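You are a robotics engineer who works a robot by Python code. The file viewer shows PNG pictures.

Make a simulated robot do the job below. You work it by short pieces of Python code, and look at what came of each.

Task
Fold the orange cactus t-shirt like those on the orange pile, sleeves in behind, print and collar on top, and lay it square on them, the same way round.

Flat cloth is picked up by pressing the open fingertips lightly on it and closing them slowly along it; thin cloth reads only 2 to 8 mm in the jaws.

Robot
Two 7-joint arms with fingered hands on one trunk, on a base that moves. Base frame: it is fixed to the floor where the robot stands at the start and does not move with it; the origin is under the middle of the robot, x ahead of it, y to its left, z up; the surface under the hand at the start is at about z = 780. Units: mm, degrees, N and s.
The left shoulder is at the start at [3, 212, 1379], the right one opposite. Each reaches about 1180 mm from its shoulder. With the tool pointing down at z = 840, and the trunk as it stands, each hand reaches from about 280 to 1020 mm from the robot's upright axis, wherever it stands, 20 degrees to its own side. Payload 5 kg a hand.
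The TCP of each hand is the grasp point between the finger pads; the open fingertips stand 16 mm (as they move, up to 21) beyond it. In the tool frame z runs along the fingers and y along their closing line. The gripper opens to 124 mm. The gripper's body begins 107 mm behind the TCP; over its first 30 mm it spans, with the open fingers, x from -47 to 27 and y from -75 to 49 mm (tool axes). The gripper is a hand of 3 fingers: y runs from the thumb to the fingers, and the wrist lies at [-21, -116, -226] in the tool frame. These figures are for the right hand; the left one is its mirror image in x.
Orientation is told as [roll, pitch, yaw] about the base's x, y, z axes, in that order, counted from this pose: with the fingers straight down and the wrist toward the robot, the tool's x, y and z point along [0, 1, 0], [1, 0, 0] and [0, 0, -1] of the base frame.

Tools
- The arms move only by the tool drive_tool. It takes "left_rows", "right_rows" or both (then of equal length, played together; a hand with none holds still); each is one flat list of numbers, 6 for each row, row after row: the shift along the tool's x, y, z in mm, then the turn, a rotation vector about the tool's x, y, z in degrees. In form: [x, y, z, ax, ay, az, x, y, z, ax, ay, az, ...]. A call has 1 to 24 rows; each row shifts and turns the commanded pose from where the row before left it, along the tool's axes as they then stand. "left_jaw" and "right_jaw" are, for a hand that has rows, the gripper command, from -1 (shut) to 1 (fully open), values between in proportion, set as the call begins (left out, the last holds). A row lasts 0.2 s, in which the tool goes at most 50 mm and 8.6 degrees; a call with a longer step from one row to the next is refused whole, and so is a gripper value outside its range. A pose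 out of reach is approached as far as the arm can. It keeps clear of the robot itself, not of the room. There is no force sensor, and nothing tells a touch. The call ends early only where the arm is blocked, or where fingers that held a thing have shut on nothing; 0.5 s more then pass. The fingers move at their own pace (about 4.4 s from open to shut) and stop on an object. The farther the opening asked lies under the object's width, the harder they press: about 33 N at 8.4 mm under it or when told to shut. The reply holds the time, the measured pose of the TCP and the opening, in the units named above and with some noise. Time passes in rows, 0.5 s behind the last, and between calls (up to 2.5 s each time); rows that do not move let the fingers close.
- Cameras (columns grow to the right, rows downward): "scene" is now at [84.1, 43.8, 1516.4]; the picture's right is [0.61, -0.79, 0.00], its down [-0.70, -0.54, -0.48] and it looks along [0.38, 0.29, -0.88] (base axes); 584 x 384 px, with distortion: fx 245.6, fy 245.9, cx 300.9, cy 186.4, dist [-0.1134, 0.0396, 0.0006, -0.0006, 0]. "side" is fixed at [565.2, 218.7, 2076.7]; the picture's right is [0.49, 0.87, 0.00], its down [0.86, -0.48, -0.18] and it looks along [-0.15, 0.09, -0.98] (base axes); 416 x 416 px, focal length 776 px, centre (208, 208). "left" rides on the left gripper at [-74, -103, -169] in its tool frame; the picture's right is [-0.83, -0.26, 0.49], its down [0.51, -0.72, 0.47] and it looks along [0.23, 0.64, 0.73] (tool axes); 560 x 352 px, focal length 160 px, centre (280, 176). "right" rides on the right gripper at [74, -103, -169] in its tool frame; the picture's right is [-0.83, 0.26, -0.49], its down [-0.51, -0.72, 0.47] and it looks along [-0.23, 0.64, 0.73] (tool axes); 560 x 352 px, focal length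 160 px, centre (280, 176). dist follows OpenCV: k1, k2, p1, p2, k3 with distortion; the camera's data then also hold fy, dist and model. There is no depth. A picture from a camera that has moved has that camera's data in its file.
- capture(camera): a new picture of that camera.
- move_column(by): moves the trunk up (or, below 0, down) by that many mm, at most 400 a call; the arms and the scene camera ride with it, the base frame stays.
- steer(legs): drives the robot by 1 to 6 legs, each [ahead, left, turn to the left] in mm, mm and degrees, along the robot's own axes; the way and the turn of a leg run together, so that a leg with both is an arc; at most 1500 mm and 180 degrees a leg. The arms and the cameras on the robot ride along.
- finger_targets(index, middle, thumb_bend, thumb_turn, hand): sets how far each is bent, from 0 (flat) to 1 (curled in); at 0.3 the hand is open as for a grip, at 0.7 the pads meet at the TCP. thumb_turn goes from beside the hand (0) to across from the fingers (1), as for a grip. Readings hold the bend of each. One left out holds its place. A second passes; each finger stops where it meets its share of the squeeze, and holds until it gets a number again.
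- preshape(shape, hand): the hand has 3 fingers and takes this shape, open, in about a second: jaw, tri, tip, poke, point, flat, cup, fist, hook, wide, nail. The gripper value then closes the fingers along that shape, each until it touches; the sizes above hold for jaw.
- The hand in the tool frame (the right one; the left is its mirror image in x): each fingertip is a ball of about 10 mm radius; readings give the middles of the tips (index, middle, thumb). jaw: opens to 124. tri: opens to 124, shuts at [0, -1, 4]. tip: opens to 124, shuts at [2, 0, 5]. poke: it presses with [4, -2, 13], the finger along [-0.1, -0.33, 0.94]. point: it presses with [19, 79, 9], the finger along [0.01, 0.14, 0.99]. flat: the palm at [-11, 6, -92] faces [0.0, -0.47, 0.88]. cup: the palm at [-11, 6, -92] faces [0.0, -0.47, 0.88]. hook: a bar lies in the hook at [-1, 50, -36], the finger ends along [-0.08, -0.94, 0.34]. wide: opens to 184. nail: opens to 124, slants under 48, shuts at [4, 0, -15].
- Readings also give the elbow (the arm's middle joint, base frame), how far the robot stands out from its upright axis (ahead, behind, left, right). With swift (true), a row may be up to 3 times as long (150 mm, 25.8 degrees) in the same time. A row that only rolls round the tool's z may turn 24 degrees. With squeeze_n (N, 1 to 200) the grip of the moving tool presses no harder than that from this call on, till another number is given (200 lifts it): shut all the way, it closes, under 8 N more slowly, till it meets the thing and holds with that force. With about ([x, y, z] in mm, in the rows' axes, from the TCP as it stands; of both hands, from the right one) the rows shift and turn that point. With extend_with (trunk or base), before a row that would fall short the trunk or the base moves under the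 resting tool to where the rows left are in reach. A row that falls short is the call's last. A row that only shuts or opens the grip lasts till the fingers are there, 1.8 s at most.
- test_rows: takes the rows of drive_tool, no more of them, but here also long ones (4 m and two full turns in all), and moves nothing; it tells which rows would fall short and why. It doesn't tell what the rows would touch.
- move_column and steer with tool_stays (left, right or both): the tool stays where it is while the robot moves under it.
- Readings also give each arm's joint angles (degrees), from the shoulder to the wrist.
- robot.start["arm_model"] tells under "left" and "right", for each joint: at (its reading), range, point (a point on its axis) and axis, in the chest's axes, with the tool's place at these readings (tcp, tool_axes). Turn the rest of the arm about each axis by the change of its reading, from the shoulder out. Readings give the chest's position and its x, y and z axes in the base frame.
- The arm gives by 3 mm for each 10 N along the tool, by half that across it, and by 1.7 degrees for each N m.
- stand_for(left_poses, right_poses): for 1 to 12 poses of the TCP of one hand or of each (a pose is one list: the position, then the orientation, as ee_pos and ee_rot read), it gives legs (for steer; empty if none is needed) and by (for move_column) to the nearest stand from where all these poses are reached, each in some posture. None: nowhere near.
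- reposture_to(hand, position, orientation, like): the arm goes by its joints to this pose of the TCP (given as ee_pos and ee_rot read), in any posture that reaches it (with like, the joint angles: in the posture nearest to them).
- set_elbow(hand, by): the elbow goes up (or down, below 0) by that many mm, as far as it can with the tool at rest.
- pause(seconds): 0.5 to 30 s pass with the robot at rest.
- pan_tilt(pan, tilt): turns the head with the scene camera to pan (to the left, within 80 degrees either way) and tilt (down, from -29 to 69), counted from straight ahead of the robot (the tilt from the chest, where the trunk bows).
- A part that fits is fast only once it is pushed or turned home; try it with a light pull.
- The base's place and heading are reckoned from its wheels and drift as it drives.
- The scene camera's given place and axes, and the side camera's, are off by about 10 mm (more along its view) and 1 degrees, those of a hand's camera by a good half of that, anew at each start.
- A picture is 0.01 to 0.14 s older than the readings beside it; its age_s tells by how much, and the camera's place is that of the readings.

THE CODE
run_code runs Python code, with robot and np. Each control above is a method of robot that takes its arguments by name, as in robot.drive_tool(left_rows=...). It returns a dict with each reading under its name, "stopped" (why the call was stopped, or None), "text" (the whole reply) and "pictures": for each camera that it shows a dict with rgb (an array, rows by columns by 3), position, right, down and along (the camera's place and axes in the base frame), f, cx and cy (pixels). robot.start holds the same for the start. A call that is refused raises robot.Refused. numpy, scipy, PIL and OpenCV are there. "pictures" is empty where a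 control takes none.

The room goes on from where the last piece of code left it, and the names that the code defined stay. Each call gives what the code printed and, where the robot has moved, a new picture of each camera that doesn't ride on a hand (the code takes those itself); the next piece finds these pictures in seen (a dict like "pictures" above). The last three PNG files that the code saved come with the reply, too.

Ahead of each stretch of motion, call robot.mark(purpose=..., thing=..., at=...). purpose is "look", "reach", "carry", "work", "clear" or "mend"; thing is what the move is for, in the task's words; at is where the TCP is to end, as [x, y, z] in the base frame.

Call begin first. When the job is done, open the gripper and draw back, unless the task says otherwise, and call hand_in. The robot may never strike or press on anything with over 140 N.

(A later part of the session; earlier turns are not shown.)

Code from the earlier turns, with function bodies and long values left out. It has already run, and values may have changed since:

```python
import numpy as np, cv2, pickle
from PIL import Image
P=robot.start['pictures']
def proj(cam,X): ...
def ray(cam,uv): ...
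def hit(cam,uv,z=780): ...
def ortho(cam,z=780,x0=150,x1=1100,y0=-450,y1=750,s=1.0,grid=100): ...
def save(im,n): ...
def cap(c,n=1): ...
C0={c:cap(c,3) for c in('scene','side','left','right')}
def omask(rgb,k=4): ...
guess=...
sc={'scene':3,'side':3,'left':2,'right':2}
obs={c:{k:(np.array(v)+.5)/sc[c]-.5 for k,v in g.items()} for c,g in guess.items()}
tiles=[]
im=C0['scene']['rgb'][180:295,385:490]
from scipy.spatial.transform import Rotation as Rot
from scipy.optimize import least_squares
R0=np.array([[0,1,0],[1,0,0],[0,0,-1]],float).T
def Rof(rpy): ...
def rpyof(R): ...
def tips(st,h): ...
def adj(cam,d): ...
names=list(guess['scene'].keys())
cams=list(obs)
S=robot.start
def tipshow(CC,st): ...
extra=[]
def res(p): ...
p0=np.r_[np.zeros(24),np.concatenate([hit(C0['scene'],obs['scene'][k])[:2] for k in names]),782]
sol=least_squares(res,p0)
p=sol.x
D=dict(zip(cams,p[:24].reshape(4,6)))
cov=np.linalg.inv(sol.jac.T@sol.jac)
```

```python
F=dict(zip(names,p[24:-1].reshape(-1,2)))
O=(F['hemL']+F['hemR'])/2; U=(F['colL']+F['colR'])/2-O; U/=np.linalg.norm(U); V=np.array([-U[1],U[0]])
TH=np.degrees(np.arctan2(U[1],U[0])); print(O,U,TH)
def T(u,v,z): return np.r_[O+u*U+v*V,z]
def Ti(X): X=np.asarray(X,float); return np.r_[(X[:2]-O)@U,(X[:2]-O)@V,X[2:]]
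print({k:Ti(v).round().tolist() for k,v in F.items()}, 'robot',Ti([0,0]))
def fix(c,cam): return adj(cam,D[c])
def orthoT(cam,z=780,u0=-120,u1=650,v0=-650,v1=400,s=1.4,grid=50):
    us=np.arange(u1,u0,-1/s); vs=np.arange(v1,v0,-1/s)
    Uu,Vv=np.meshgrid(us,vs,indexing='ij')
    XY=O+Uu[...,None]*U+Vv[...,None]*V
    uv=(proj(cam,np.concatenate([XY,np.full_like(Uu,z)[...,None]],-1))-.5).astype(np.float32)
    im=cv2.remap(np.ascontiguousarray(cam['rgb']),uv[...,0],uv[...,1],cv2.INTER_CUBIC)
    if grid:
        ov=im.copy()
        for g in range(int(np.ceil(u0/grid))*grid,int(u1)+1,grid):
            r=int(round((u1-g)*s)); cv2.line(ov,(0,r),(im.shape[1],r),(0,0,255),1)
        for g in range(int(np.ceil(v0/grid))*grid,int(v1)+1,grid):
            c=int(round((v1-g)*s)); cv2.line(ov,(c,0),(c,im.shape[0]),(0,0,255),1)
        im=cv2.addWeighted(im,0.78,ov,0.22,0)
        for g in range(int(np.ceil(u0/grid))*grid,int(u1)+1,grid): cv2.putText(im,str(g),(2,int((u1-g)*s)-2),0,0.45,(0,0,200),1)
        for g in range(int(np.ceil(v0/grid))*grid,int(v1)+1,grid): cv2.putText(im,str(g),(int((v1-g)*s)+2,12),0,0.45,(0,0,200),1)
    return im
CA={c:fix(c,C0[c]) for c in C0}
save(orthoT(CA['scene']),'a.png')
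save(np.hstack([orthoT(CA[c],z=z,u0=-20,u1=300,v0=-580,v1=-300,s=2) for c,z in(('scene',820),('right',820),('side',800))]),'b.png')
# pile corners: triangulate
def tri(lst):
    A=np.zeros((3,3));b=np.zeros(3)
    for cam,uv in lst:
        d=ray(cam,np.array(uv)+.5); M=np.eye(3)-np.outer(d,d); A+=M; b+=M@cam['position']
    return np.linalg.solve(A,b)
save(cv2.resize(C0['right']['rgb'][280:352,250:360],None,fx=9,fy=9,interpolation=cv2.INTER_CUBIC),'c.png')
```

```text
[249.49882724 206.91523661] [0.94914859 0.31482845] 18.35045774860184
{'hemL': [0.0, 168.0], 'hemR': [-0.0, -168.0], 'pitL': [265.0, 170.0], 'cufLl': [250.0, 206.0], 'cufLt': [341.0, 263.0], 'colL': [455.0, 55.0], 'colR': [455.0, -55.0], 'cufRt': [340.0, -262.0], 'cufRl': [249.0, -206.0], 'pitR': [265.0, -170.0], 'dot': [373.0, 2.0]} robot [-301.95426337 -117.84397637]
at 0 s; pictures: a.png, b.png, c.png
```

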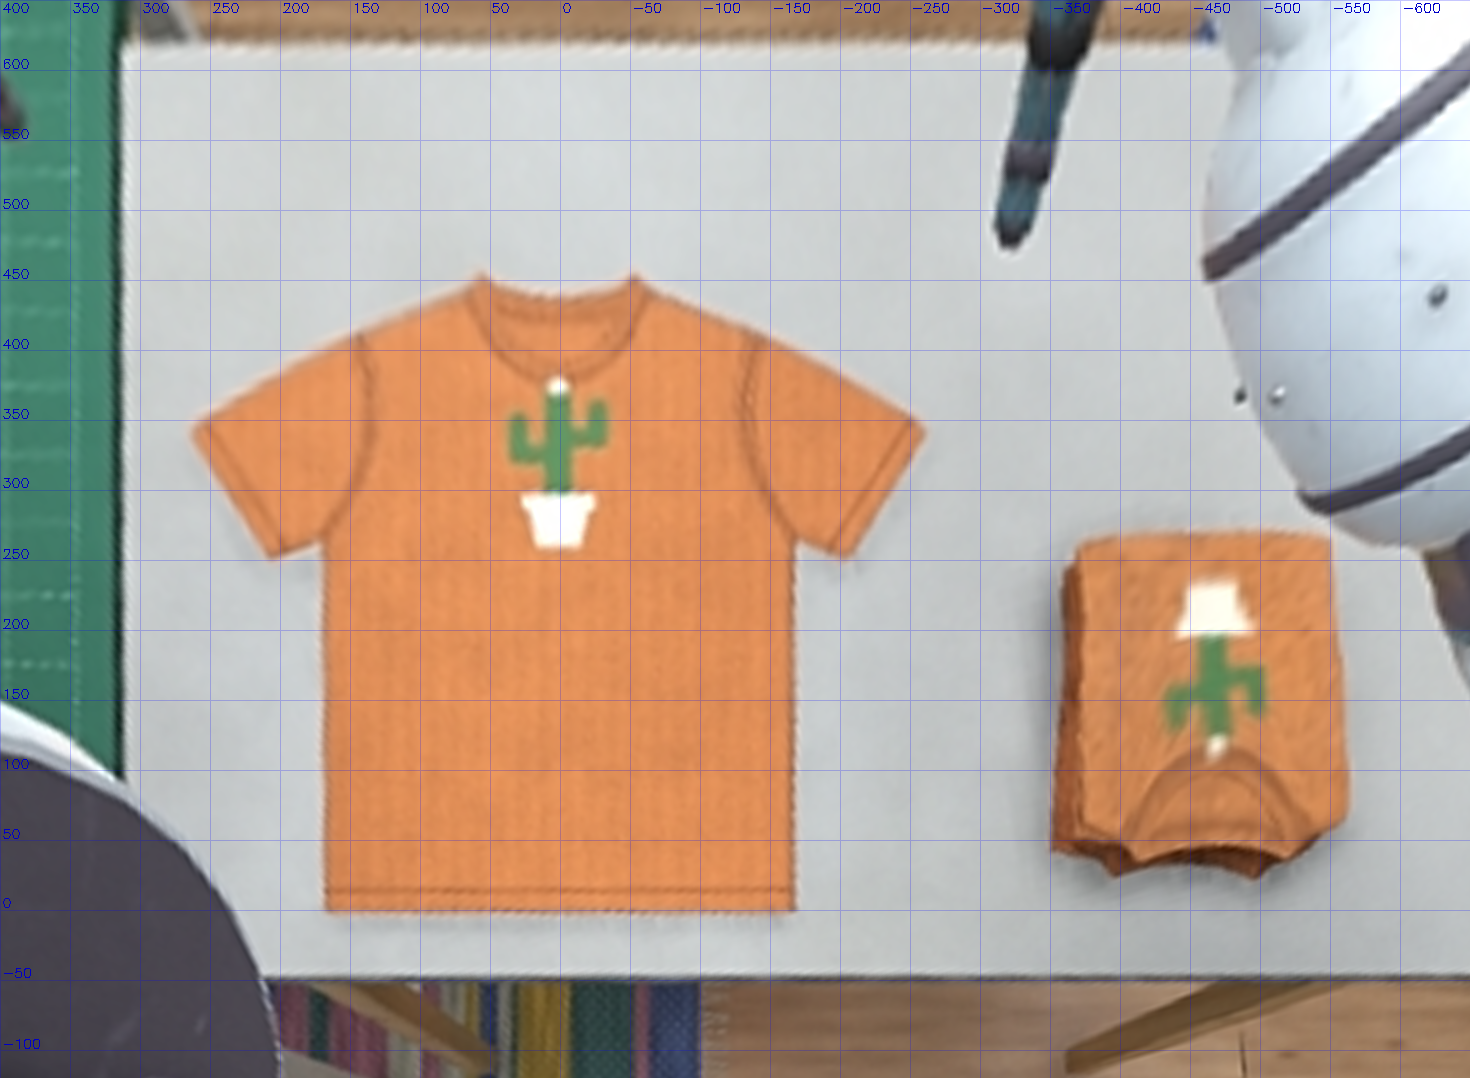

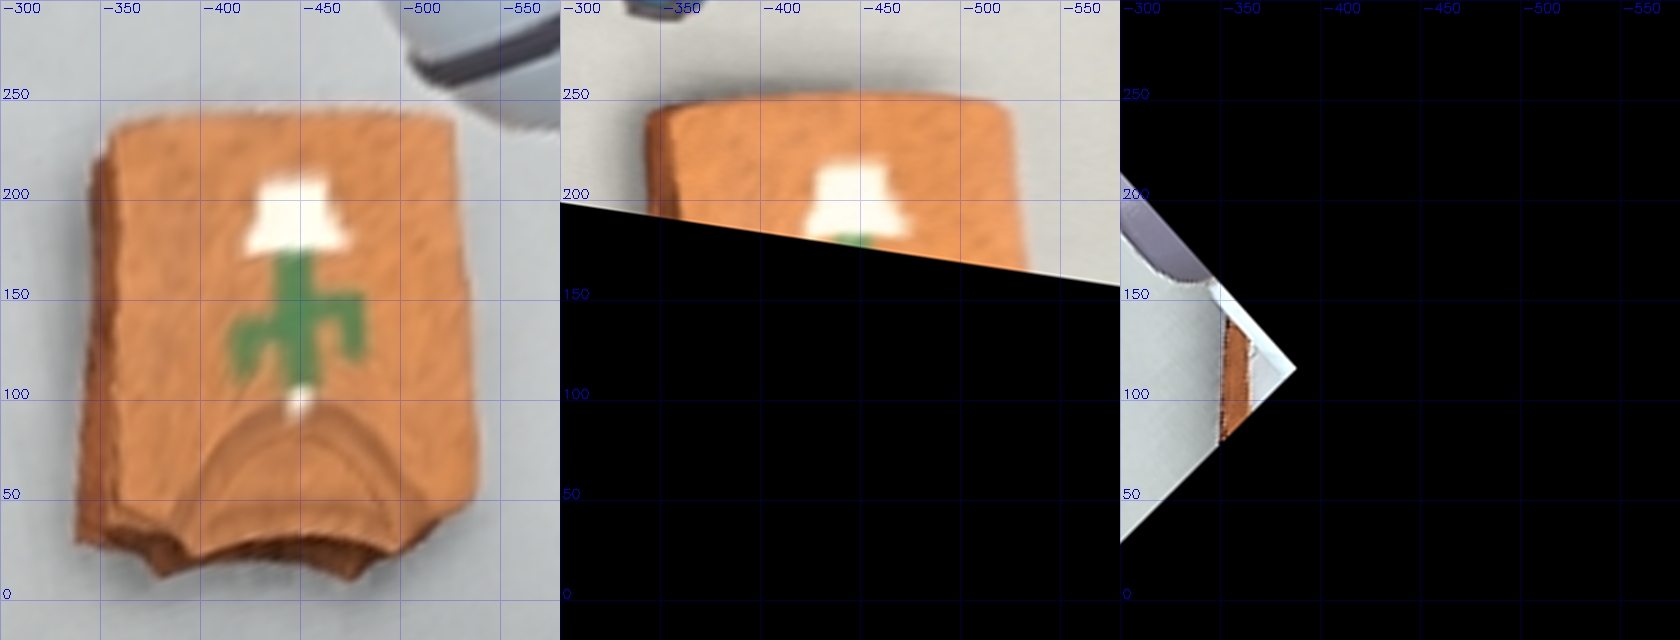

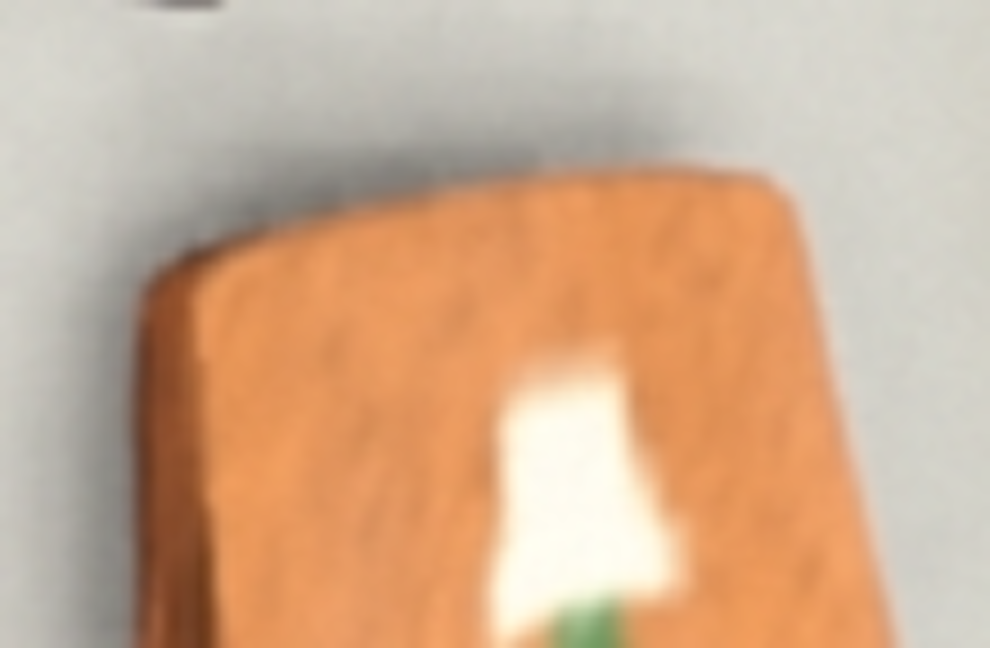

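```python
from scipy.spatial.transform import Slerp
from scipy.interpolate import CubicSpline, PchipInterpolator
RZ=Rot.from_euler('z',TH,degrees=True).as_matrix()
def ori(yaw,tu=0,tv=0):
    # tu: fingers point toward +u by tu deg ; tv: fingers point toward +v by tv deg
    return RZ@Rot.from_rotvec(np.radians([tv,-tu,0])).as_matrix()@Rot.from_euler('z',yaw,degrees=True).as_matrix()@R0
def pose(u,v,z,yaw,tu=0,tv=0): return (T(u,v,z),ori(yaw,tu,tv))
ST=robot.start
CMD={h:(np.array(ST[h+'_ee_pos'],float),Rof(ST[h+'_ee_rot'])) for h in('left','right')}
def rows_of(start,poses):
    out=[];p0,R_=start
    for p1,R1 in poses:
        out+=list(R_.T@(p1-p0))+list(np.degrees(Rot.from_matrix(R_.T@R1).as_rotvec())); p0,R_=p1,R1
    return [float(x) for x in out]
def test(L=None,R=None):
    kw={}
    if L: kw['left_rows']=rows_of(CMD['left'],L)
    if R: kw['right_rows']=rows_of(CMD['right'],R)
    r=robot.test_rows(**kw); print(r['text']); return r
Lp=[pose(25,-88,860,-90),pose(25,-88,797,-90),pose(25,-160,1000,-90),pose(25,-270,1165,-90),pose(25,-110,980,-90),pose(25,60,805,-90,0,-25),pose(25,80,870,-90,0,-25),pose(12,-190,850,-90),pose(12,-190,797,-90),pose(12,-120,870,-90),pose(12,-40,805,-90,0,-40)]
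Rp=[pose(410,-88,860,90),pose(410,-88,797,90),pose(410,-160,1000,90),pose(410,-270,1165,90),pose(410,-110,980,90),pose(410,60,805,90,0,-40),pose(410,80,870,90,0,-40),pose(320,-270,850,90),pose(320,-270,797,90),pose(320,-120,950,90),pose(320,40,805,90,0,-40)]
r=test(Lp,Rp); print({k:v for k,v in r.items() if k not in('text','pictures')})
```

```text
left hand would fall short: row 3, 4, 5, 6 (row 3: joint 4 at its end (1 is at the shoulder); short by 33.0 mm and 0.0 degrees; another posture of the arm reaches the last pose; with extend_with the robot looks for a place from which the rows are in reach)
right hand would fall short: row 6, 7, 8 (row 6: joint 2 at its end (1 is at the shoulder); short by 72.0 mm and 12.0 degrees; the last pose is in reach with the trunk moved by -50.0 mm; with extend_with the robot looks for a place from which the rows are in reach)
left fingertips at the last pose, as now bent (base frame): [[283.0, 116.0, 848.0], [307.0, 123.0, 847.0], [256.0, 224.0, 758.0]]
right fingertips at the last pose, as now bent (base frame): [[516.0, 392.0, 756.0], [540.0, 400.0, 755.0], [559.0, 292.0, 850.0]]
{'stopped': None, 'left hand would fall short': 'row 3, 4, 5, 6 (row 3: joint 4 at its end (1 is at the shoulder); short by 33.0 mm and 0.0 degrees; another posture of the arm reaches the last pose; with extend_with the robot looks for a place from which the rows are in reach)', 'right hand would fall short': 'row 6, 7, 8 (row 6: joint 2 at its end (1 is at the shoulder); short by 72.0 mm and 12.0 degrees; the last pose is in reach with the trunk moved by -50.0 mm; with extend_with the robot looks for a place from which the rows are in reach)', 'left fingertips at the last pose, as now bent (base frame)': [[283.0, 116.0, 848.0], [307.0, 123.0, 847.0], [256.0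, 224.0, 758.0]], 'right fingertips at the last pose, as now bent (base frame)': [[516.0, 392.0, 756.0], [540.0, 400.0, 755.0], [559.0, 292.0, 850.0]]}
at 0 s; pictures: scene, side
```

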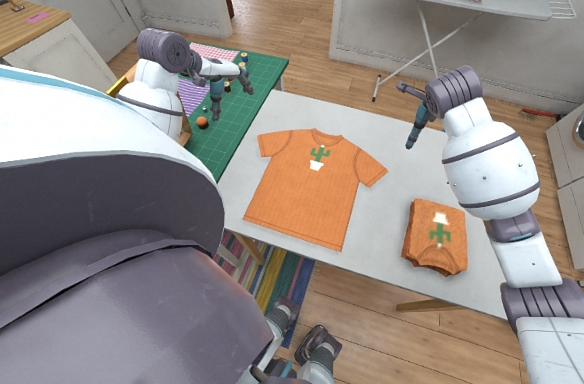

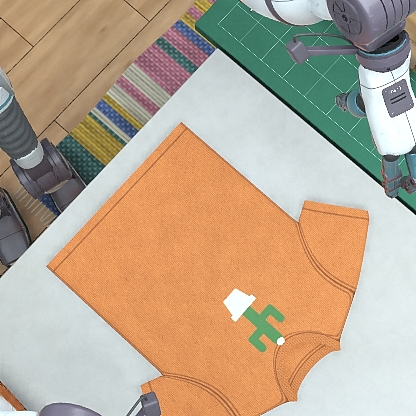

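```python
AM=robot.start['arm_model']
def rod(a,t):
    K=np.array([[0,-a[2],a[1]],[a[2],0,-a[0]],[-a[1],a[0],0]]); return np.eye(3)+np.sin(t)*K+(1-np.cos(t))*K@K
MOD={h:dict(at=np.array(m['at']),rng=np.array(m['range']),P=np.array(m['point']),A=np.array(m['axis'])/np.linalg.norm(m['axis'],axis=1)[:,None],tcp=np.array(m['tcp']),R=np.array(m['tool_axes']).T) for h,m in AM.items()}
def fk(h,q):
    m=MOD[h];R=np.eye(3);t=np.zeros(3);Ps=[];As=[]
    for i in range(7):
        Ps.append(R@m['P'][i]+t);As.append(R@m['A'][i])
        Ri=rod(m['A'][i],np.radians(q[i]-m['at'][i])); t=t+R@(m['P'][i]-Ri@m['P'][i]); R=R@Ri
    return R@m['tcp']+t,R@m['R'],np.array(Ps),np.array(As)
def ik(h,pc,Rc,q0,it=40):
    m=MOD[h];q=np.array(q0,float);lo,hi=m['rng'].T
    for k in range(it):
        p_,R_,Ps,As=fk(h,q)
        e=np.r_[(pc-p_)/300,Rot.from_matrix(Rc@R_.T).as_rotvec()]
        J=np.vstack([np.cross(As,p_-Ps).T/300,As.T])
        Jp=J.T@np.linalg.inv(J@J.T+1e-3*np.eye(6))
        g=np.clip(30-(q-lo),0,None)-np.clip(30-(hi-q),0,None)
        dq=np.degrees(Jp@e)+(np.eye(7)-Jp@J)@g*(.4 if k<it-6 else 0)
        dq*=min(1,20/np.abs(dq).max()); q=np.clip(q+dq,lo,hi)
    p_,R_,Ps,As=fk(h,q)
    err=np.linalg.norm(pc-p_)+3*np.degrees(Rot.from_matrix(Rc@R_.T).magnitude())
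    return q,err,np.minimum(q-lo,hi-q),Ps
CH0=(np.array(S['chest position']),np.array(S['chest axes']).T)
def evalstand(su,sv,hd,dz,LP,RP,verbose=False):
    Rb=Rot.from_euler('z',hd,degrees=True).as_matrix(); pb=T(su,sv,0)
    cp=pb+Rb@CH0[0]+[0,0,dz]; cR=Rb@CH0[1]; worst=[]
    for h,PP in(('left',LP),('right',RP)):
        q=MOD[h]['at'];w=99
        for i,(p_,R_) in enumerate(PP):
            q,err,mg,Ps=ik(h,cR.T@(p_-cp),cR.T@R_,q,24)
            sc_=mg.min() if err<3 else -err
            w=min(w,sc_)
            if verbose: print(h,i,q.round(),round(err,1),mg.min().round(),mg.argmin()+1,'elbow',Ti(cp+cR@Ps[3]).round())
        worst.append(round(w,1))
    return worst
c=-30
L1=[pose(25,-88,797,-90),pose(25,-160,1000,-90),pose(25,-270,1165,-90),pose(25,-110,980,-90),pose(25,60,805,-90,0,-25),pose(12,-190,797,-90),pose(12,-120,870,-90),pose(12,-40,805,-90,0,-30)]
R1=[pose(410,-88,797,90),pose(410,-160,1000,90),pose(410,-270,1165,90),pose(410,-110,980,90),pose(410,60,805,90,0,-30),pose(320,-270,797,90),pose(320,-120,950,90),pose(320,40,805,90,0,-30)]
L2=[pose(415,c+70,797,-90,-15),pose(230,c+70,980,-90,20),pose(30,c+70,815,-90,50),pose(215,c+70,800,-90),pose(120,-200,1060,-90),pose(40,-380,1060,-90),pose(240,-380,835,-90,-30)]
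R2=[pose(415,c-70,797,90,-15),pose(230,c-70,980,90,20),pose(30,c-70,815,90,50),pose(215,c-70,800,90),pose(120,-340,1060,90),pose(40,-520,1060,90),pose(240,-520,835,90,-30)]
import time;t0=time.time()
for su in(-302,-380,-450):
  for sv in(-180,-118,-40):
    for hd in(0,18):
      for dz in (0,-100):
        print(su,sv,hd,dz,evalstand(su,sv,hd,dz,L1,R1),evalstand(su,sv,hd,dz,L2,R2))
print(time.time()-t0)
```

```text
-302 -180 0 0 [np.float64(-105.7), np.float64(-1083.7)] [np.float64(6.1), np.float64(-1815.2)]
-302 -180 0 -100 [np.float64(-116.0), np.float64(-141.9)] [np.float64(-13.5), np.float64(5.2)]
-302 -180 18 0 [np.float64(4.1), np.float64(-45.9)] [np.float64(13.8), np.float64(12.7)]
-302 -180 18 -100 [np.float64(0.0), np.float64(9.4)] [np.float64(1.8), np.float64(4.8)]
-302 -118 0 0 [np.float64(-29.8), np.float64(-1465.5)] [np.float64(9.0), np.float64(-1819.8)]
-302 -118 0 -100 [np.float64(-265.8), np.float64(-123.5)] [np.float64(-53.2), np.float64(6.0)]
-302 -118 18 0 [np.float64(5.6), np.float64(13.9)] [np.float64(12.0), np.float64(13.6)]
-302 -118 18 -100 [np.float64(1.1), np.float64(19.0)] [np.float64(-4.8), np.float64(1.6)]
-302 -40 0 0 [np.float64(1.1), np.float64(-41.6)] [np.float64(8.4), np.float64(-1759.9)]
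-302 -40 0 -100 [np.float64(-44.2), np.float64(4.7)] [np.float64(-69.2), np.float64(4.2)]
-302 -40 18 0 [np.float64(9.0), np.float64(24.9)] [np.float64(11.4), np.float64(11.7)]
-302 -40 18 -100 [np.float64(4.7), np.float64(25.8)] [np.float64(-14.7), np.float64(-9.0)]
-380 -180 0 0 [np.float64(5.4), np.float64(-1676.1)] [np.float64(15.0), np.float64(-115.9)]
-380 -180 0 -100 [np.float64(-59.9), np.float64(-1347.2)] [np.float64(3.2), np.float64(-82.8)]
-380 -180 18 0 [np.float64(14.0), np.float64(-114.0)] [np.float64(-39.7), np.float64(-2033.0)]
-380 -180 18 -100 [np.float64(10.3), np.float64(-71.7)] [np.float64(7.6), np.float64(-1851.3)]
-380 -118 0 0 [np.float64(6.8), np.float64(-1541.2)] [np.float64(12.9), np.float64(-96.3)]
-380 -118 0 -100 [np.float64(-17.2), np.float64(-453.7)] [np.float64(0.8), np.float64(-1761.9)]
-380 -118 18 0 [np.float64(15.4), np.float64(-48.8)] [np.float64(-33.0), np.float64(-1977.8)]
-380 -118 18 -100 [np.float64(11.5), np.float64(-1394.2)] [np.float64(5.6), np.float64(7.4)]
-380 -40 0 0 [np.float64(9.8), np.float64(-1254.0)] [np.float64(12.1), np.float64(-1867.8)]
-380 -40 0 -100 [np.float64(5.6), np.float64(-120.3)] [np.float64(0.0), np.float64(-1705.1)]
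-380 -40 18 0 [np.float64(18.4), np.float64(-7.9)] [np.float64(-33.5), np.float64(-1890.4)]
-380 -40 18 -100 [np.float64(14.6), np.float64(18.2)] [np.float64(5.0), np.float64(5.4)]
-450 -180 0 0 [np.float64(14.4), np.float64(-435.2)] [np.float64(-2036.5), np.float64(-184.9)]
-450 -180 0 -100 [np.float64(-19.2), np.float64(-979.4)] [np.float64(8.4), np.float64(-158.2)]
-450 -180 18 0 [np.float64(23.7), np.float64(-1597.7)] [np.float64(-108.8), np.float64(-117.2)]
-450 -180 18 -100 [np.float64(20.3), np.float64(-1477.9)] [np.float64(-75.1), np.float64(-84.4)]
-450 -118 0 0 [np.float64(15.7), np.float64(-370.6)] [np.float64(-2028.6), np.float64(-168.2)]
-450 -118 0 -100 [np.float64(11.8), np.float64(-1003.9)] [np.float64(6.3), np.float64(-136.2)]
-450 -118 18 0 [np.float64(24.9), np.float64(-1897.2)] [np.float64(-103.2), np.float64(-2028.8)]
-450 -118 18 -100 [np.float64(21.3), np.float64(-1354.2)] [np.float64(-68.8), np.float64(-73.0)]
-450 -40 0 0 [np.float64(18.4), np.float64(-279.4)] [np.float64(-37.9), np.float64(-161.6)]
-450 -40 0 -100 [np.float64(14.7), np.float64(-1117.6)] [np.float64(5.3), np.float64(-129.9)]
-450 -40 18 0 [np.float64(26.7), np.float64(-1953.1)] [np.float64(-101.8), np.float64(-1947.9)]
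-450 -40 18 -100 [np.float64(24.2), np.float64(-48.4)] [np.float64(-64.0), np.float64(-1795.4)]
5.732383489608765
at 0 s; pictures: none, as the robot has not moved
```

```python
for su in(-302,-320,-340):
  for sv in(-118,-80,-40):
      for dz in (0,-50):
        print(su,sv,dz,[float(x) for x in evalstand(su,sv,TH,dz,L1,R1)+evalstand(su,sv,TH,dz,L2,R2)])
evalstand(-315,-70,TH,0,L1+L2,R1+R2,True)
print(Ti(tri([(CA['scene'],(572/3,402/3)),(CA['left'],(520/2,648/2))])))
```

```text
-302 -118 0 [5.7, 14.5, 12.0, 13.5]
-302 -118 -50 [3.1, 17.4, 5.7, 7.3]
-302 -80 0 [7.1, 20.1, 11.5, 12.4]
-302 -80 -50 [4.6, 22.6, 5.2, 6.1]
-302 -40 0 [9.1, 25.3, 11.5, 11.6]
-302 -40 -50 [6.6, 27.6, 5.1, 5.3]
-320 -118 0 [7.9, 10.8, 13.1, 14.5]
-320 -118 -50 [5.4, 14.8, 6.8, 8.4]
-320 -80 0 [9.3, 17.4, 12.5, 13.4]
-320 -80 -50 [6.8, 20.4, 6.3, 7.2]
-320 -40 0 [11.2, 23.1, 11.4, 12.7]
-320 -40 -50 [8.8, 25.6, 6.2, 6.4]
-340 -118 0 [10.4, 1.5, 14.3, 15.8]
-340 -118 -50 [7.9, 10.7, 8.2, 9.7]
-340 -80 0 [11.7, 13.3, 13.8, 14.6]
-340 -80 -50 [9.3, 17.4, 7.6, 8.5]
-340 -40 0 [13.6, 19.9, 8.0, 13.9]
-340 -40 -50 [11.2, 23.0, 7.6, 7.8]
left 0 [  3.  17. -28. 121.  44. -86. -51.] 0.0 23.0 4 elbow [-311.  267.  916.]
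left 1 [ 34.  23. -49. 133.  55. -90. -14.] 0.0 11.0 4 elbow [-85. 307. 990.]
left 2 [ 67.  13. -62. 129.  68. -87.  12.] 0.0 15.0 4 elbow [ 107.  218. 1158.]
left 3 [ 48.  40. -65. 135.  62. -70.  -9.] 0.0 9.0 4 elbow [ -46.  425. 1097.]
left 4 [ 24.  63. -61. 114. 119. -35. -90.] 0.0 30.0 4 elbow [-223.  555. 1152.]
left 5 [ 41.  31. -79. 117.  47. -56. -12.] 0.0 27.0 4 elbow [ -63.  358. 1030.]
left 6 [ 45.  41. -76. 128.  53. -59. -11.] 0.0 16.0 4 elbow [ -68.  427. 1080.]
left 7 [ 32.  56. -74. 115. 119. -26. -88.] 0.0 29.0 4 elbow [-178.  521. 1117.]
left 8 [ 69.  20. -82.  41. 116. -73. -77.] 0.0 39.0 4 elbow [ 100.  275. 1172.]
left 9 [ 76.  58. -89. 121.  74. -40. -34.] 0.0 23.0 4 elbow [ -49.  531. 1279.]
left 10 [ 20.  63. -77. 132. -33. -31.   8.] 0.0 12.0 4 elbow [-246.  551. 1138.]
left 11 [  80.   46. -113.   99.  106.  -30.  -56.] 0.0 34.0 3 elbow [  25.  463. 1265.]
left 12 [ 105.   28. -112.  121.   84.  -34.    4.] 0.0 23.0 4 elbow [ 125.  334. 1430.]
left 13 [ 102.    5. -106.  114.   70.  -40.   30.] 0.0 28.0 2 elbow [ 167.  148. 1411.]
left 14 [ 72.  -5. -97.  47. 124. -60. -45.] 0.0 18.0 2 elbow [ 116.   62. 1177.]
right 0 [ 59.  22. -66.  61.  90. -62. -66.] 0.0 45.0 2 elbow [  60. -428. 1114.]
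right 1 [ 68.  34. -62.  78.  95. -73. -55.] 0.0 42.0 6 elbow [  63. -520. 1197.]
right 2 [ 78.  42. -58.  80. 103. -85. -55.] 0.0 30.0 6 elbow [  50. -580. 1277.]
right 3 [ 69.  30. -65.  77.  93. -70. -53.] 0.0 45.0 6 elbow [  77. -491. 1191.]
right 4 [ 72.  -3. -85.  43.  73. -71. -44.] 0.0 20.0 2 elbow [ 120. -218. 1180.]
right 5 [ 56.  45. -71.  80. 100. -58. -71.] 0.0 57.0 6 elbow [ -27. -594. 1152.]
right 6 [ 68.  39. -73.  93.  93. -61. -46.] 0.0 51.0 4 elbow [  36. -556. 1196.]
right 7 [ 71.   8. -91.  69.  71. -71. -28.] 0.0 31.0 2 elbow [ 120. -314. 1173.]
right 8 [ 66.  14. -73.  40. 105. -73. -72.] 0.0 37.0 2 elbow [ 101. -365. 1150.]
right 9 [ 67.  49. -79. 120.  64. -49. -26.] 0.0 24.0 4 elbow [ -12. -618. 1214.]
right 10 [ 21.  52. -78. 131. -26. -39.  -2.] 0.0 13.0 4 elbow [-227. -638. 1069.]
right 11 [ 69.  41. -97.  98.  90. -38. -42.] 0.0 46.0 4 elbow [  28. -567. 1197.]
right 12 [ 85.  79. -90. 124. 111. -57. -55.] 0.0 20.0 4 elbow [-188. -744. 1353.]
right 13 [ 83.  99. -90. 120. 122. -67. -81.] 0.0 24.0 4 elbow [-351. -760. 1389.]
right 14 [ 73.  51. -99.  55. 133. -87. -87.] 0.0 28.0 6 elbow [ -11. -630. 1243.]
[238.80145256 490.6818733  819.11445508]
at 0 s; pictures: none, as the robot has not moved
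```

```python
def show(r):
    global ST
    ST=r
    print('t',r['time_s'],'stopped',r['stopped'])
    for k in r:
        if 'short' in k: print(k,r[k])
    for h in('left','right'):
        print(h,'uvz',Ti(r[h+'_ee_pos']).round(1),'cmd',Ti(CMD[h][0]).round(1),'dRot',np.degrees(Rot.from_matrix(RZ.T@Rof(r[h+'_ee_rot'])@CMD[h][1].T@RZ).as_rotvec()).round(1),'w',r[h+'_grip_width'],'bend',r[h+'_bend'],'\n   tips',r[h+'_fingertips'],'q',r[h+'_joint angles'])
def sync():
    for h in('left','right'): CMD[h]=(np.array(ST[h+'_ee_pos'],float),Rof(ST[h+'_ee_rot']))
robot.mark(purpose='reach',thing='orange cactus t-shirt',at=[float(x) for x in T(410,-88,860)])
r=robot.steer(legs=[[-19,46,18.35]],tool_stays='left'); print(r['text'])
robot.mark(purpose='look',thing='orange cactus t-shirt and the orange pile',at=r['right_ee_pos'])
r=robot.pan_tilt(pan=-8,tilt=52); ST=r; sync(); show(r)
C1={c:cap(c,3) for c in('scene','side','left','right')}
save(orthoT(fix('scene',C1['scene'])),'a.png')
save(np.vstack([cv2.resize(C1[h]['rgb'],None,fx=2,fy=2,interpolation=cv2.INTER_CUBIC) for h in('left','right')]),'c.png')
```

```text
time_s: 7.2
left_ee_pos: [417.7, 557.1, 1009.4]
left_ee_rot: [0.2, -0.1, 0.0]
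left_grip_width: 123.6
left_shape: jaw
left_bend: [0.3, 0.3, 0.3, 0.97]
left_fingertips: [[-9.4, 70.4, 3.9], [16.3, 70.8, 4.2], [-0.2, -72.2, 2.0]]
left_joint angles: [18.1, 29.4, 6.7, 118.5, 40.2, -92.2, -6.1]
left_elbow: [-54.1, 509.0, 979.9]
right_ee_pos: [614.0, 309.4, 991.4]
right_ee_rot: [-0.1, 0.1, 17.8]
right_grip_width: 123.6
right_shape: jaw
right_bend: [0.3, 0.3, 0.3, 0.97]
right_fingertips: [[8.9, 70.9, 4.4], [-16.4, 71.7, 4.6], [-0.2, -71.8, 2.0]]
right_joint angles: [52.1, 16.5, -53.1, 100.7, 16.5, -92.8, 54.1]
right_elbow: [407.0, -150.1, 1067.0]
trunk travel left (down, up): [-564.0, 0.0]
robot x, y, heading: [-24.2, 42.6, 18.1]
stands out: [780.0, 260.0, 530.0, 400.0]
chest position: [-42.5, 38.4, 1381.3]
chest axes: [[0.9428, 0.3123, -0.1164], [-0.3144, 0.9493, -0.0004], [0.1103, 0.037, 0.9932]]
head pan, tilt: [37.5, 61.6]
t 8.7 stopped None
left uvz [ 270.   279.  1009.5] cmd [ 270.   279.  1009.5] dRot [ 0. -0.  0.] w 123.6 bend [0.3, 0.3, 0.3, 0.97] 
   tips [[-9.4, 70.4, 3.9], [16.3, 70.8, 4.2], [-0.2, -72.2, 2.0]] q [18.1, 29.4, 6.7, 118.5, 40.3, -92.2, -6.1]
right uvz [378.3 -17.9 991.5] cmd [378.3 -17.9 991.5] dRot [ 0. -0. -0.] w 123.6 bend [0.3, 0.3, 0.3, 0.97] 
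   tips [[8.9, 70.9, 4.4], [-16.4, 71.7, 4.6], [-0.2, -71.8, 2.0]] q [52.1, 16.5, -53.1, 100.7, 16.5, -92.8, 54.1]
at 9 s; pictures: scene, side, a.png, c.png
```

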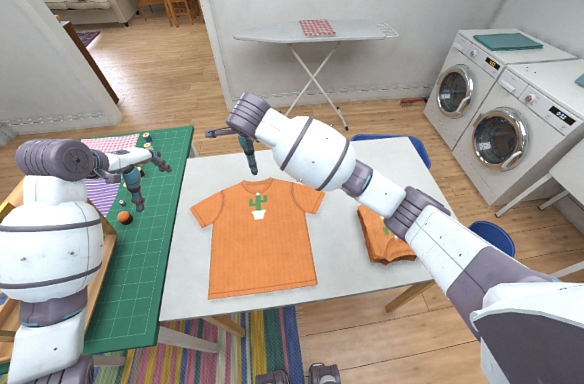

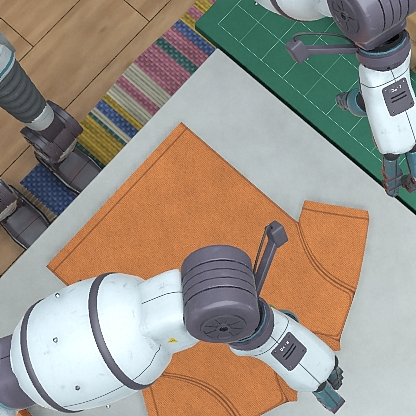

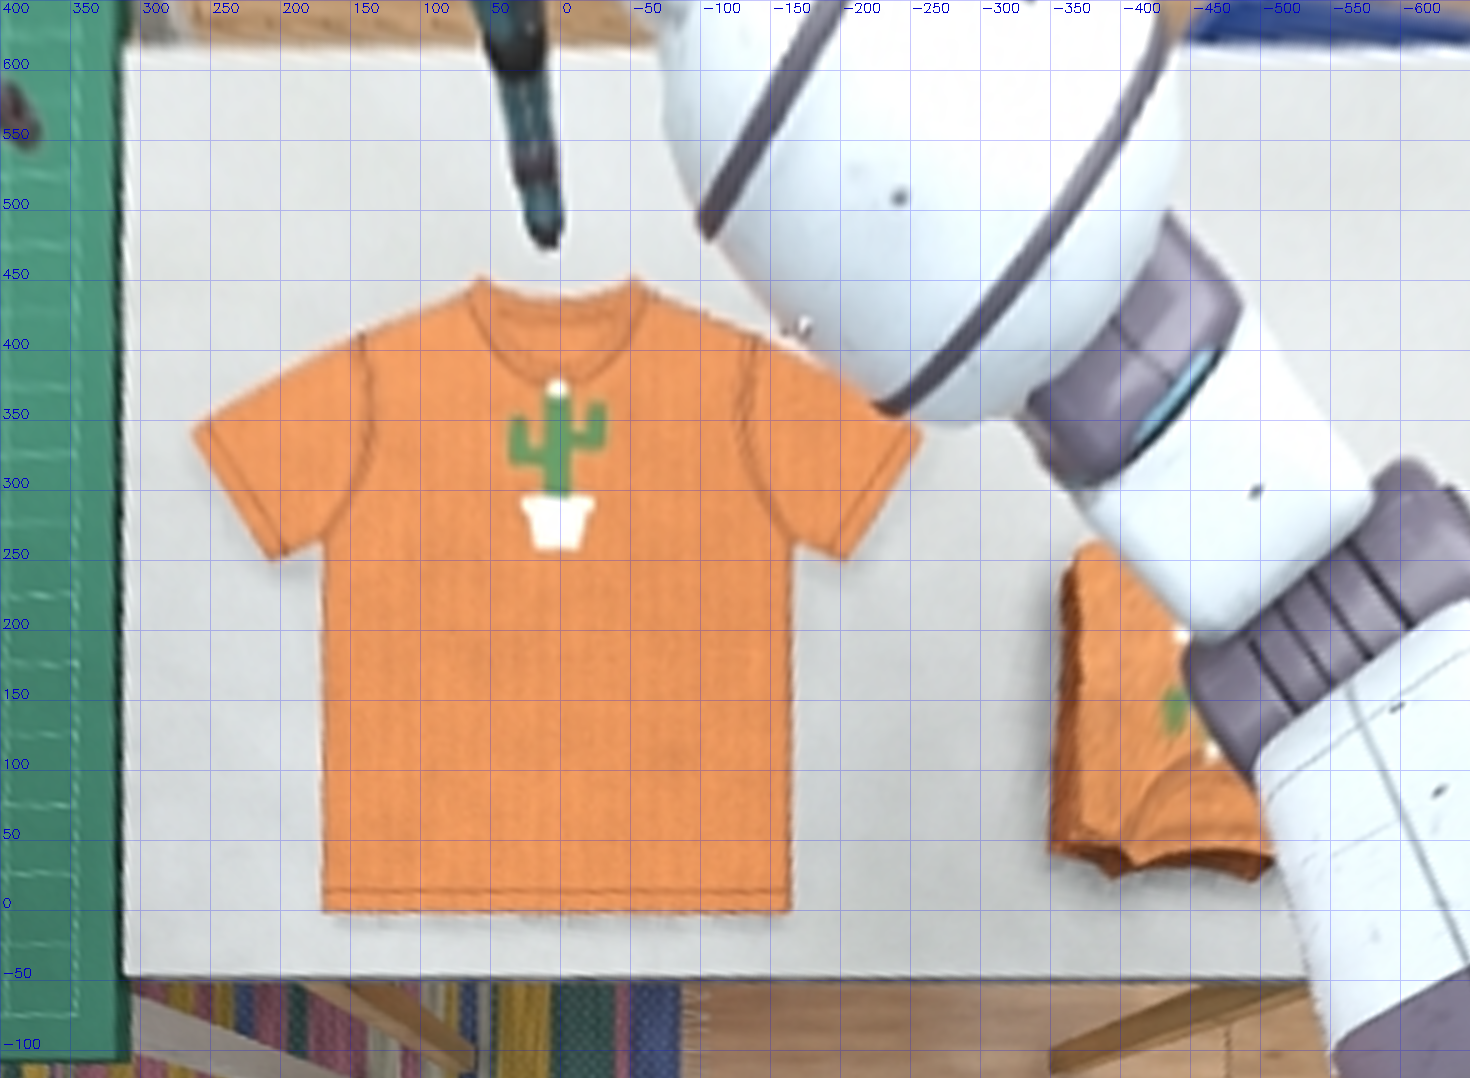

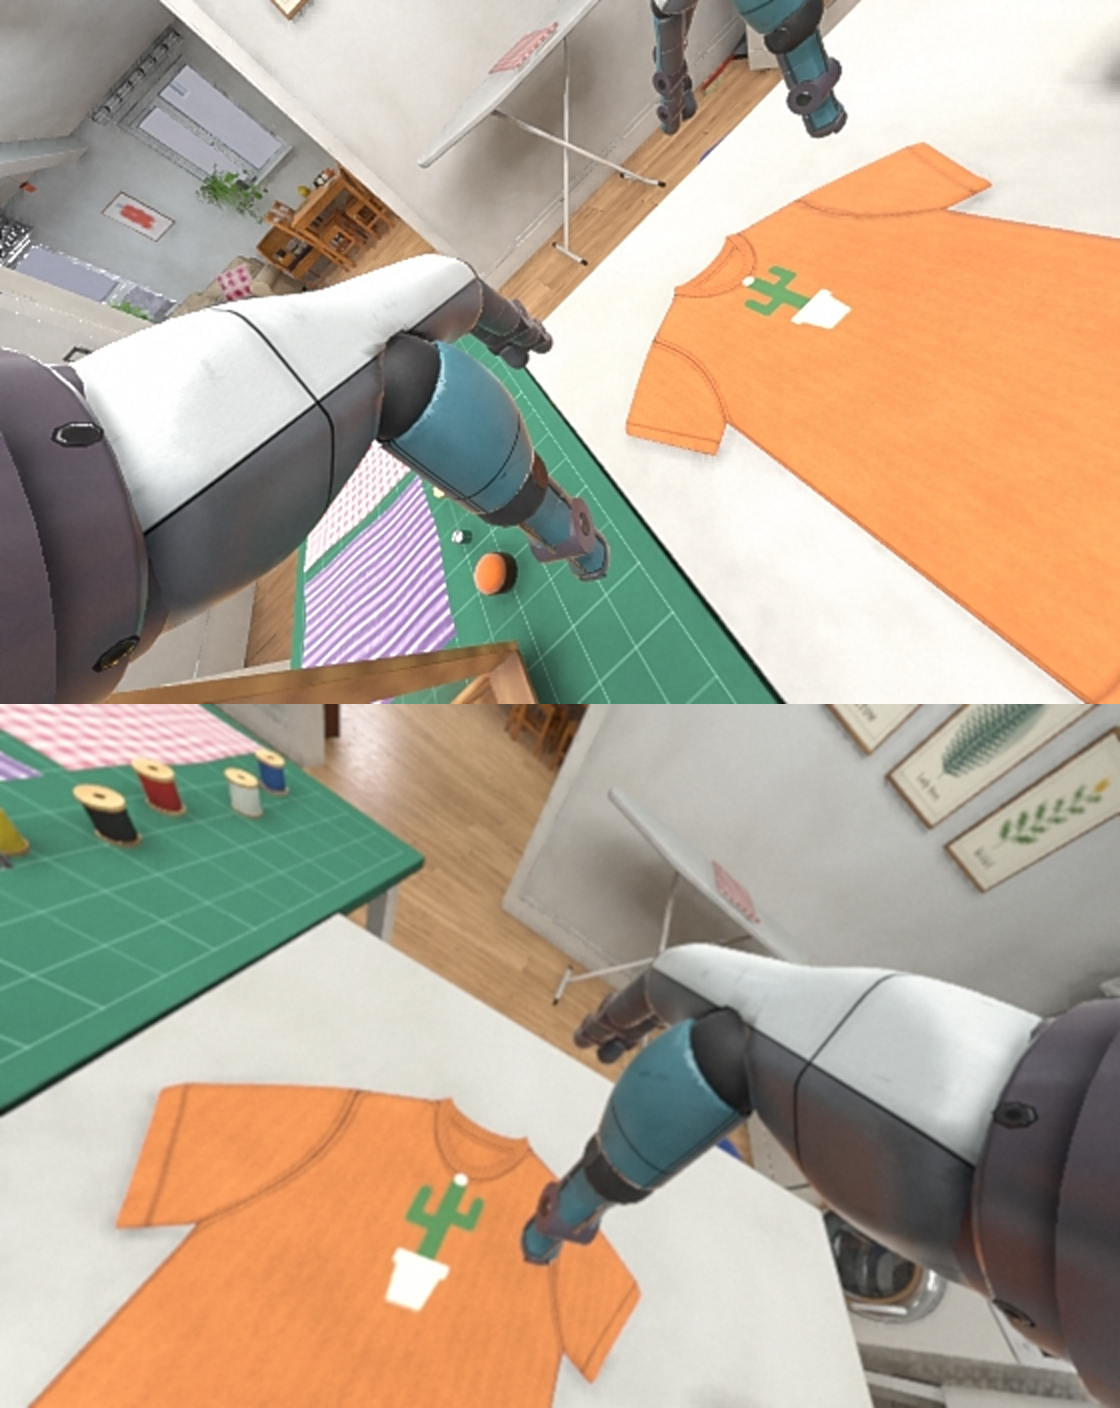

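```python
def par_of(ps):
    p_,R_=ps; M=RZ.T@R_@R0.T; z=M[:,2]
    ax=np.cross([0,0,1],z); s=np.linalg.norm(ax); rv=ax/s*np.arctan2(s,z[2]) if s>1e-9 else np.zeros(3)
    Y=Rot.from_rotvec(rv).as_matrix().T@M
    return np.r_[Ti(p_),np.degrees(np.arctan2(Y[1,0],Y[0,0])),-np.degrees(rv[1]),np.degrees(rv[0])]
def full(w): w=list(w); return np.array(w+[0]*(6-len(w)),float)
def path(h,wps,ts,ease=True):
    # wps: waypoints (u,v,z,yaw,tu,tv); ts: row numbers at which they are reached
    W=np.array([par_of(CMD[h])]+[full(w) for w in wps]); t=np.r_[0,ts].astype(float)
    if ease:
        f=PchipInterpolator(np.r_[-1,t,t[-1]+1],np.vstack([W[0],W,W[-1]]))
        return [pose(*f(k)) for k in range(1,int(t[-1])+1)]
    return [pose(*[np.interp(k,t,W[:,j]) for j in range(6)]) for k in range(1,int(t[-1])+1)]
def jaw(w): return float(np.clip(w/62-1,-1,1))
def maxstep(rows):
    a=np.array(rows).reshape(-1,6); return np.linalg.norm(a[:,:3],axis=1).max().round(1),np.linalg.norm(a[:,3:],axis=1).max().round(1)
def go(L=None,R=None,lj=None,rj=None,dry=False,quiet=False,**kw):
    if L: kw['left_rows']=rows_of(CMD['left'],L)
    if R: kw['right_rows']=rows_of(CMD['right'],R)
    if dry:
        print({k:maxstep(v) for k,v in kw.items() if 'rows' in k})
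        r=robot.test_rows(**{k:v for k,v in kw.items() if 'rows' in k}); print([ (k,v) for k,v in r.items() if k not in('text','pictures','stopped') and 'fingertips' not in k]); return r
    if lj is not None: kw['left_jaw']=jaw(lj)
    if rj is not None: kw['right_jaw']=jaw(rj)
    r=robot.drive_tool(**kw)
    if L: CMD['left']=L[-1]
    if R: CMD['right']=R[-1]
    global ST; ST=r
    if not quiet: show(r)
    return r
def mark(pur,thing,ps): robot.mark(purpose=pur,thing=thing,at=[float(x) for x in ps[0]])
def hands(n='c.png',k=2):
    global HC
    HC={h:cap(h,1) for h in('left','right')}
    save(np.vstack([cv2.resize(HC[h]['rgb'],None,fx=k,fy=k,interpolation=cv2.INTER_CUBIC) for h in HC]),n)
SH='orange cactus t-shirt'
L=path('left',[(25,-88,828,-90)],[17]); R=path('right',[(402,-88,828,90)],[17])
r=go(L,R,dry=True)
if 'short' not in r['text']:
    mark('reach',SH,L[-1]); r=go(L,R,50,50); hands()
```

```text
{'left_rows': (np.float64(42.0), np.float64(6.3)), 'right_rows': (np.float64(15.8), np.float64(8.0))}
[('every row is in reach', '')]
t 12.5 stopped None
left uvz [ 24.4 -88.1 827.9] cmd [ 25. -88. 828.] dRot [-0.1 -0.   0.1] w 50.4 bend [0.54, 0.54, 0.54, 1.0] 
   tips [[-8.4, 33.5, 4.2], [14.8, 35.2, 5.6], [0.4, -35.9, 4.3]] q [6.8, 21.6, -32.5, 124.2, 46.2, -84.8, -44.3]
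right uvz [401.5 -87.9 828.8] cmd [402. -88. 828.] dRot [ 0.2 -0.1 -0.1] w 49.6 bend [0.54, 0.54, 0.54, 1.0] 
   tips [[7.9, 35.8, 5.8], [-15.5, 35.2, 4.9], [-0.6, -35.3, 3.7]] q [56.4, 22.6, -58.2, 67.6, 83.6, -66.8, -62.2]
at 13 s; pictures: scene, side, c.png
```

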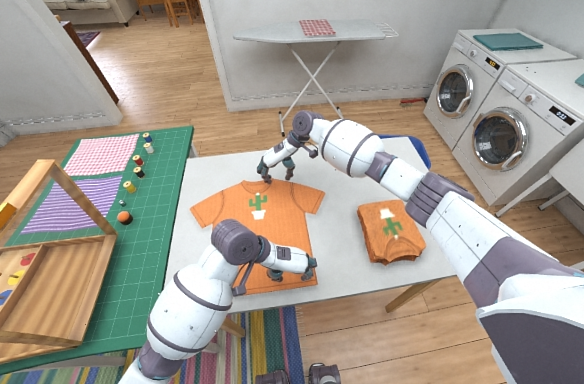

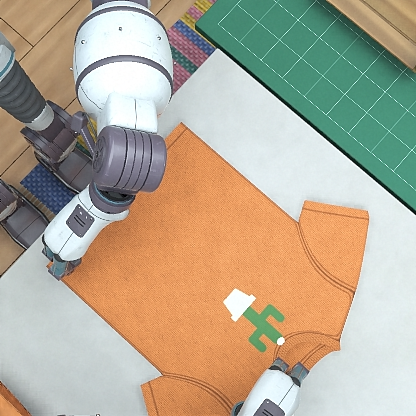

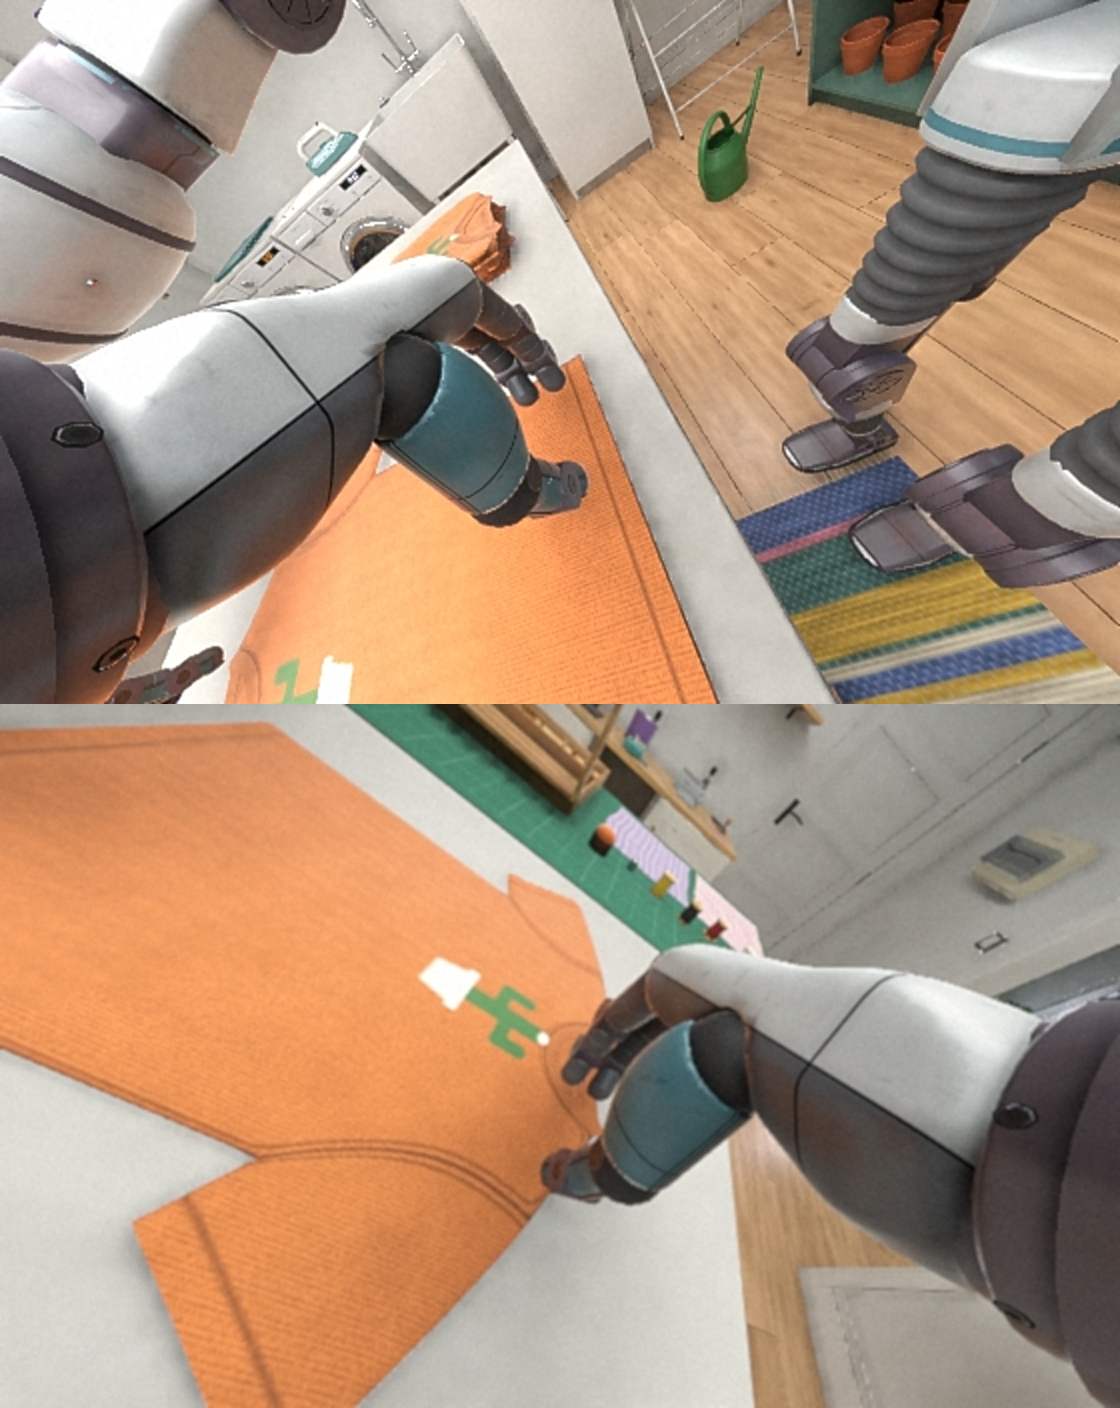

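```python
cr=fix('right',HC['right']); cl=fix('left',HC['left'])
def h2(x,y): return np.array([x+.5,y+.5])/2
for nm,cam,uv in [('cufRl',cr,h2(133,1222-704)),('pitR',cr,h2(257,1160-704)),('dot',cr,h2(543,1039-704)),('hemL',cr,h2(276,724-704)),('cufLl',cr,h2(510,874-704)),('hemR',cl,h2(581,354))]:
    d=ray(cam,uv); X=F[nm]; t=((X-cam['position'][:2])@d[:2])/(d[:2]@d[:2]); Pq=cam['position']+t*d
    print(nm,Ti(X).round(),'at z782',Ti(hit(cam,uv,782)).round(1),'best',Ti(Pq).round(1))
save(np.hstack([orthoT(c_,z=782,u0=-80,u1=500,v0=-300,v1=200,s=1.6) for c_ in(cl,cr)]),'a.png')
C1['scene2']=cap('scene',3)
save(orthoT(fix('scene',C1['scene2']),z=811,u0=-20,u1=300,v0=-600,v1=-300,s=3,grid=25),'b.png')
```

```text
cufRl [ 249. -206.] at z782 [ 246.9 -204.3  782. ] best [ 249.  -204.   787.8]
pitR [ 265. -170.] at z782 [ 265.3 -168.5  782. ] best [ 265.2 -168.5  781.8]
dot [373.   2.] at z782 [372.7  -0.  782. ] best [373.1   1.8 780. ]
hemL [  0. 168.] at z782 [  2.4 167.8 782. ] best [  1.2 169.1 781.2]
cufLl [250. 206.] at z782 [252.  204.4 782. ] best [251.6 206.6 780.8]
hemR [  -0. -168.] at z782 [   1.9 -165.9  782. ] best [   2.3 -167.4  780.2]
at 13 s; pictures: a.png, b.png
```

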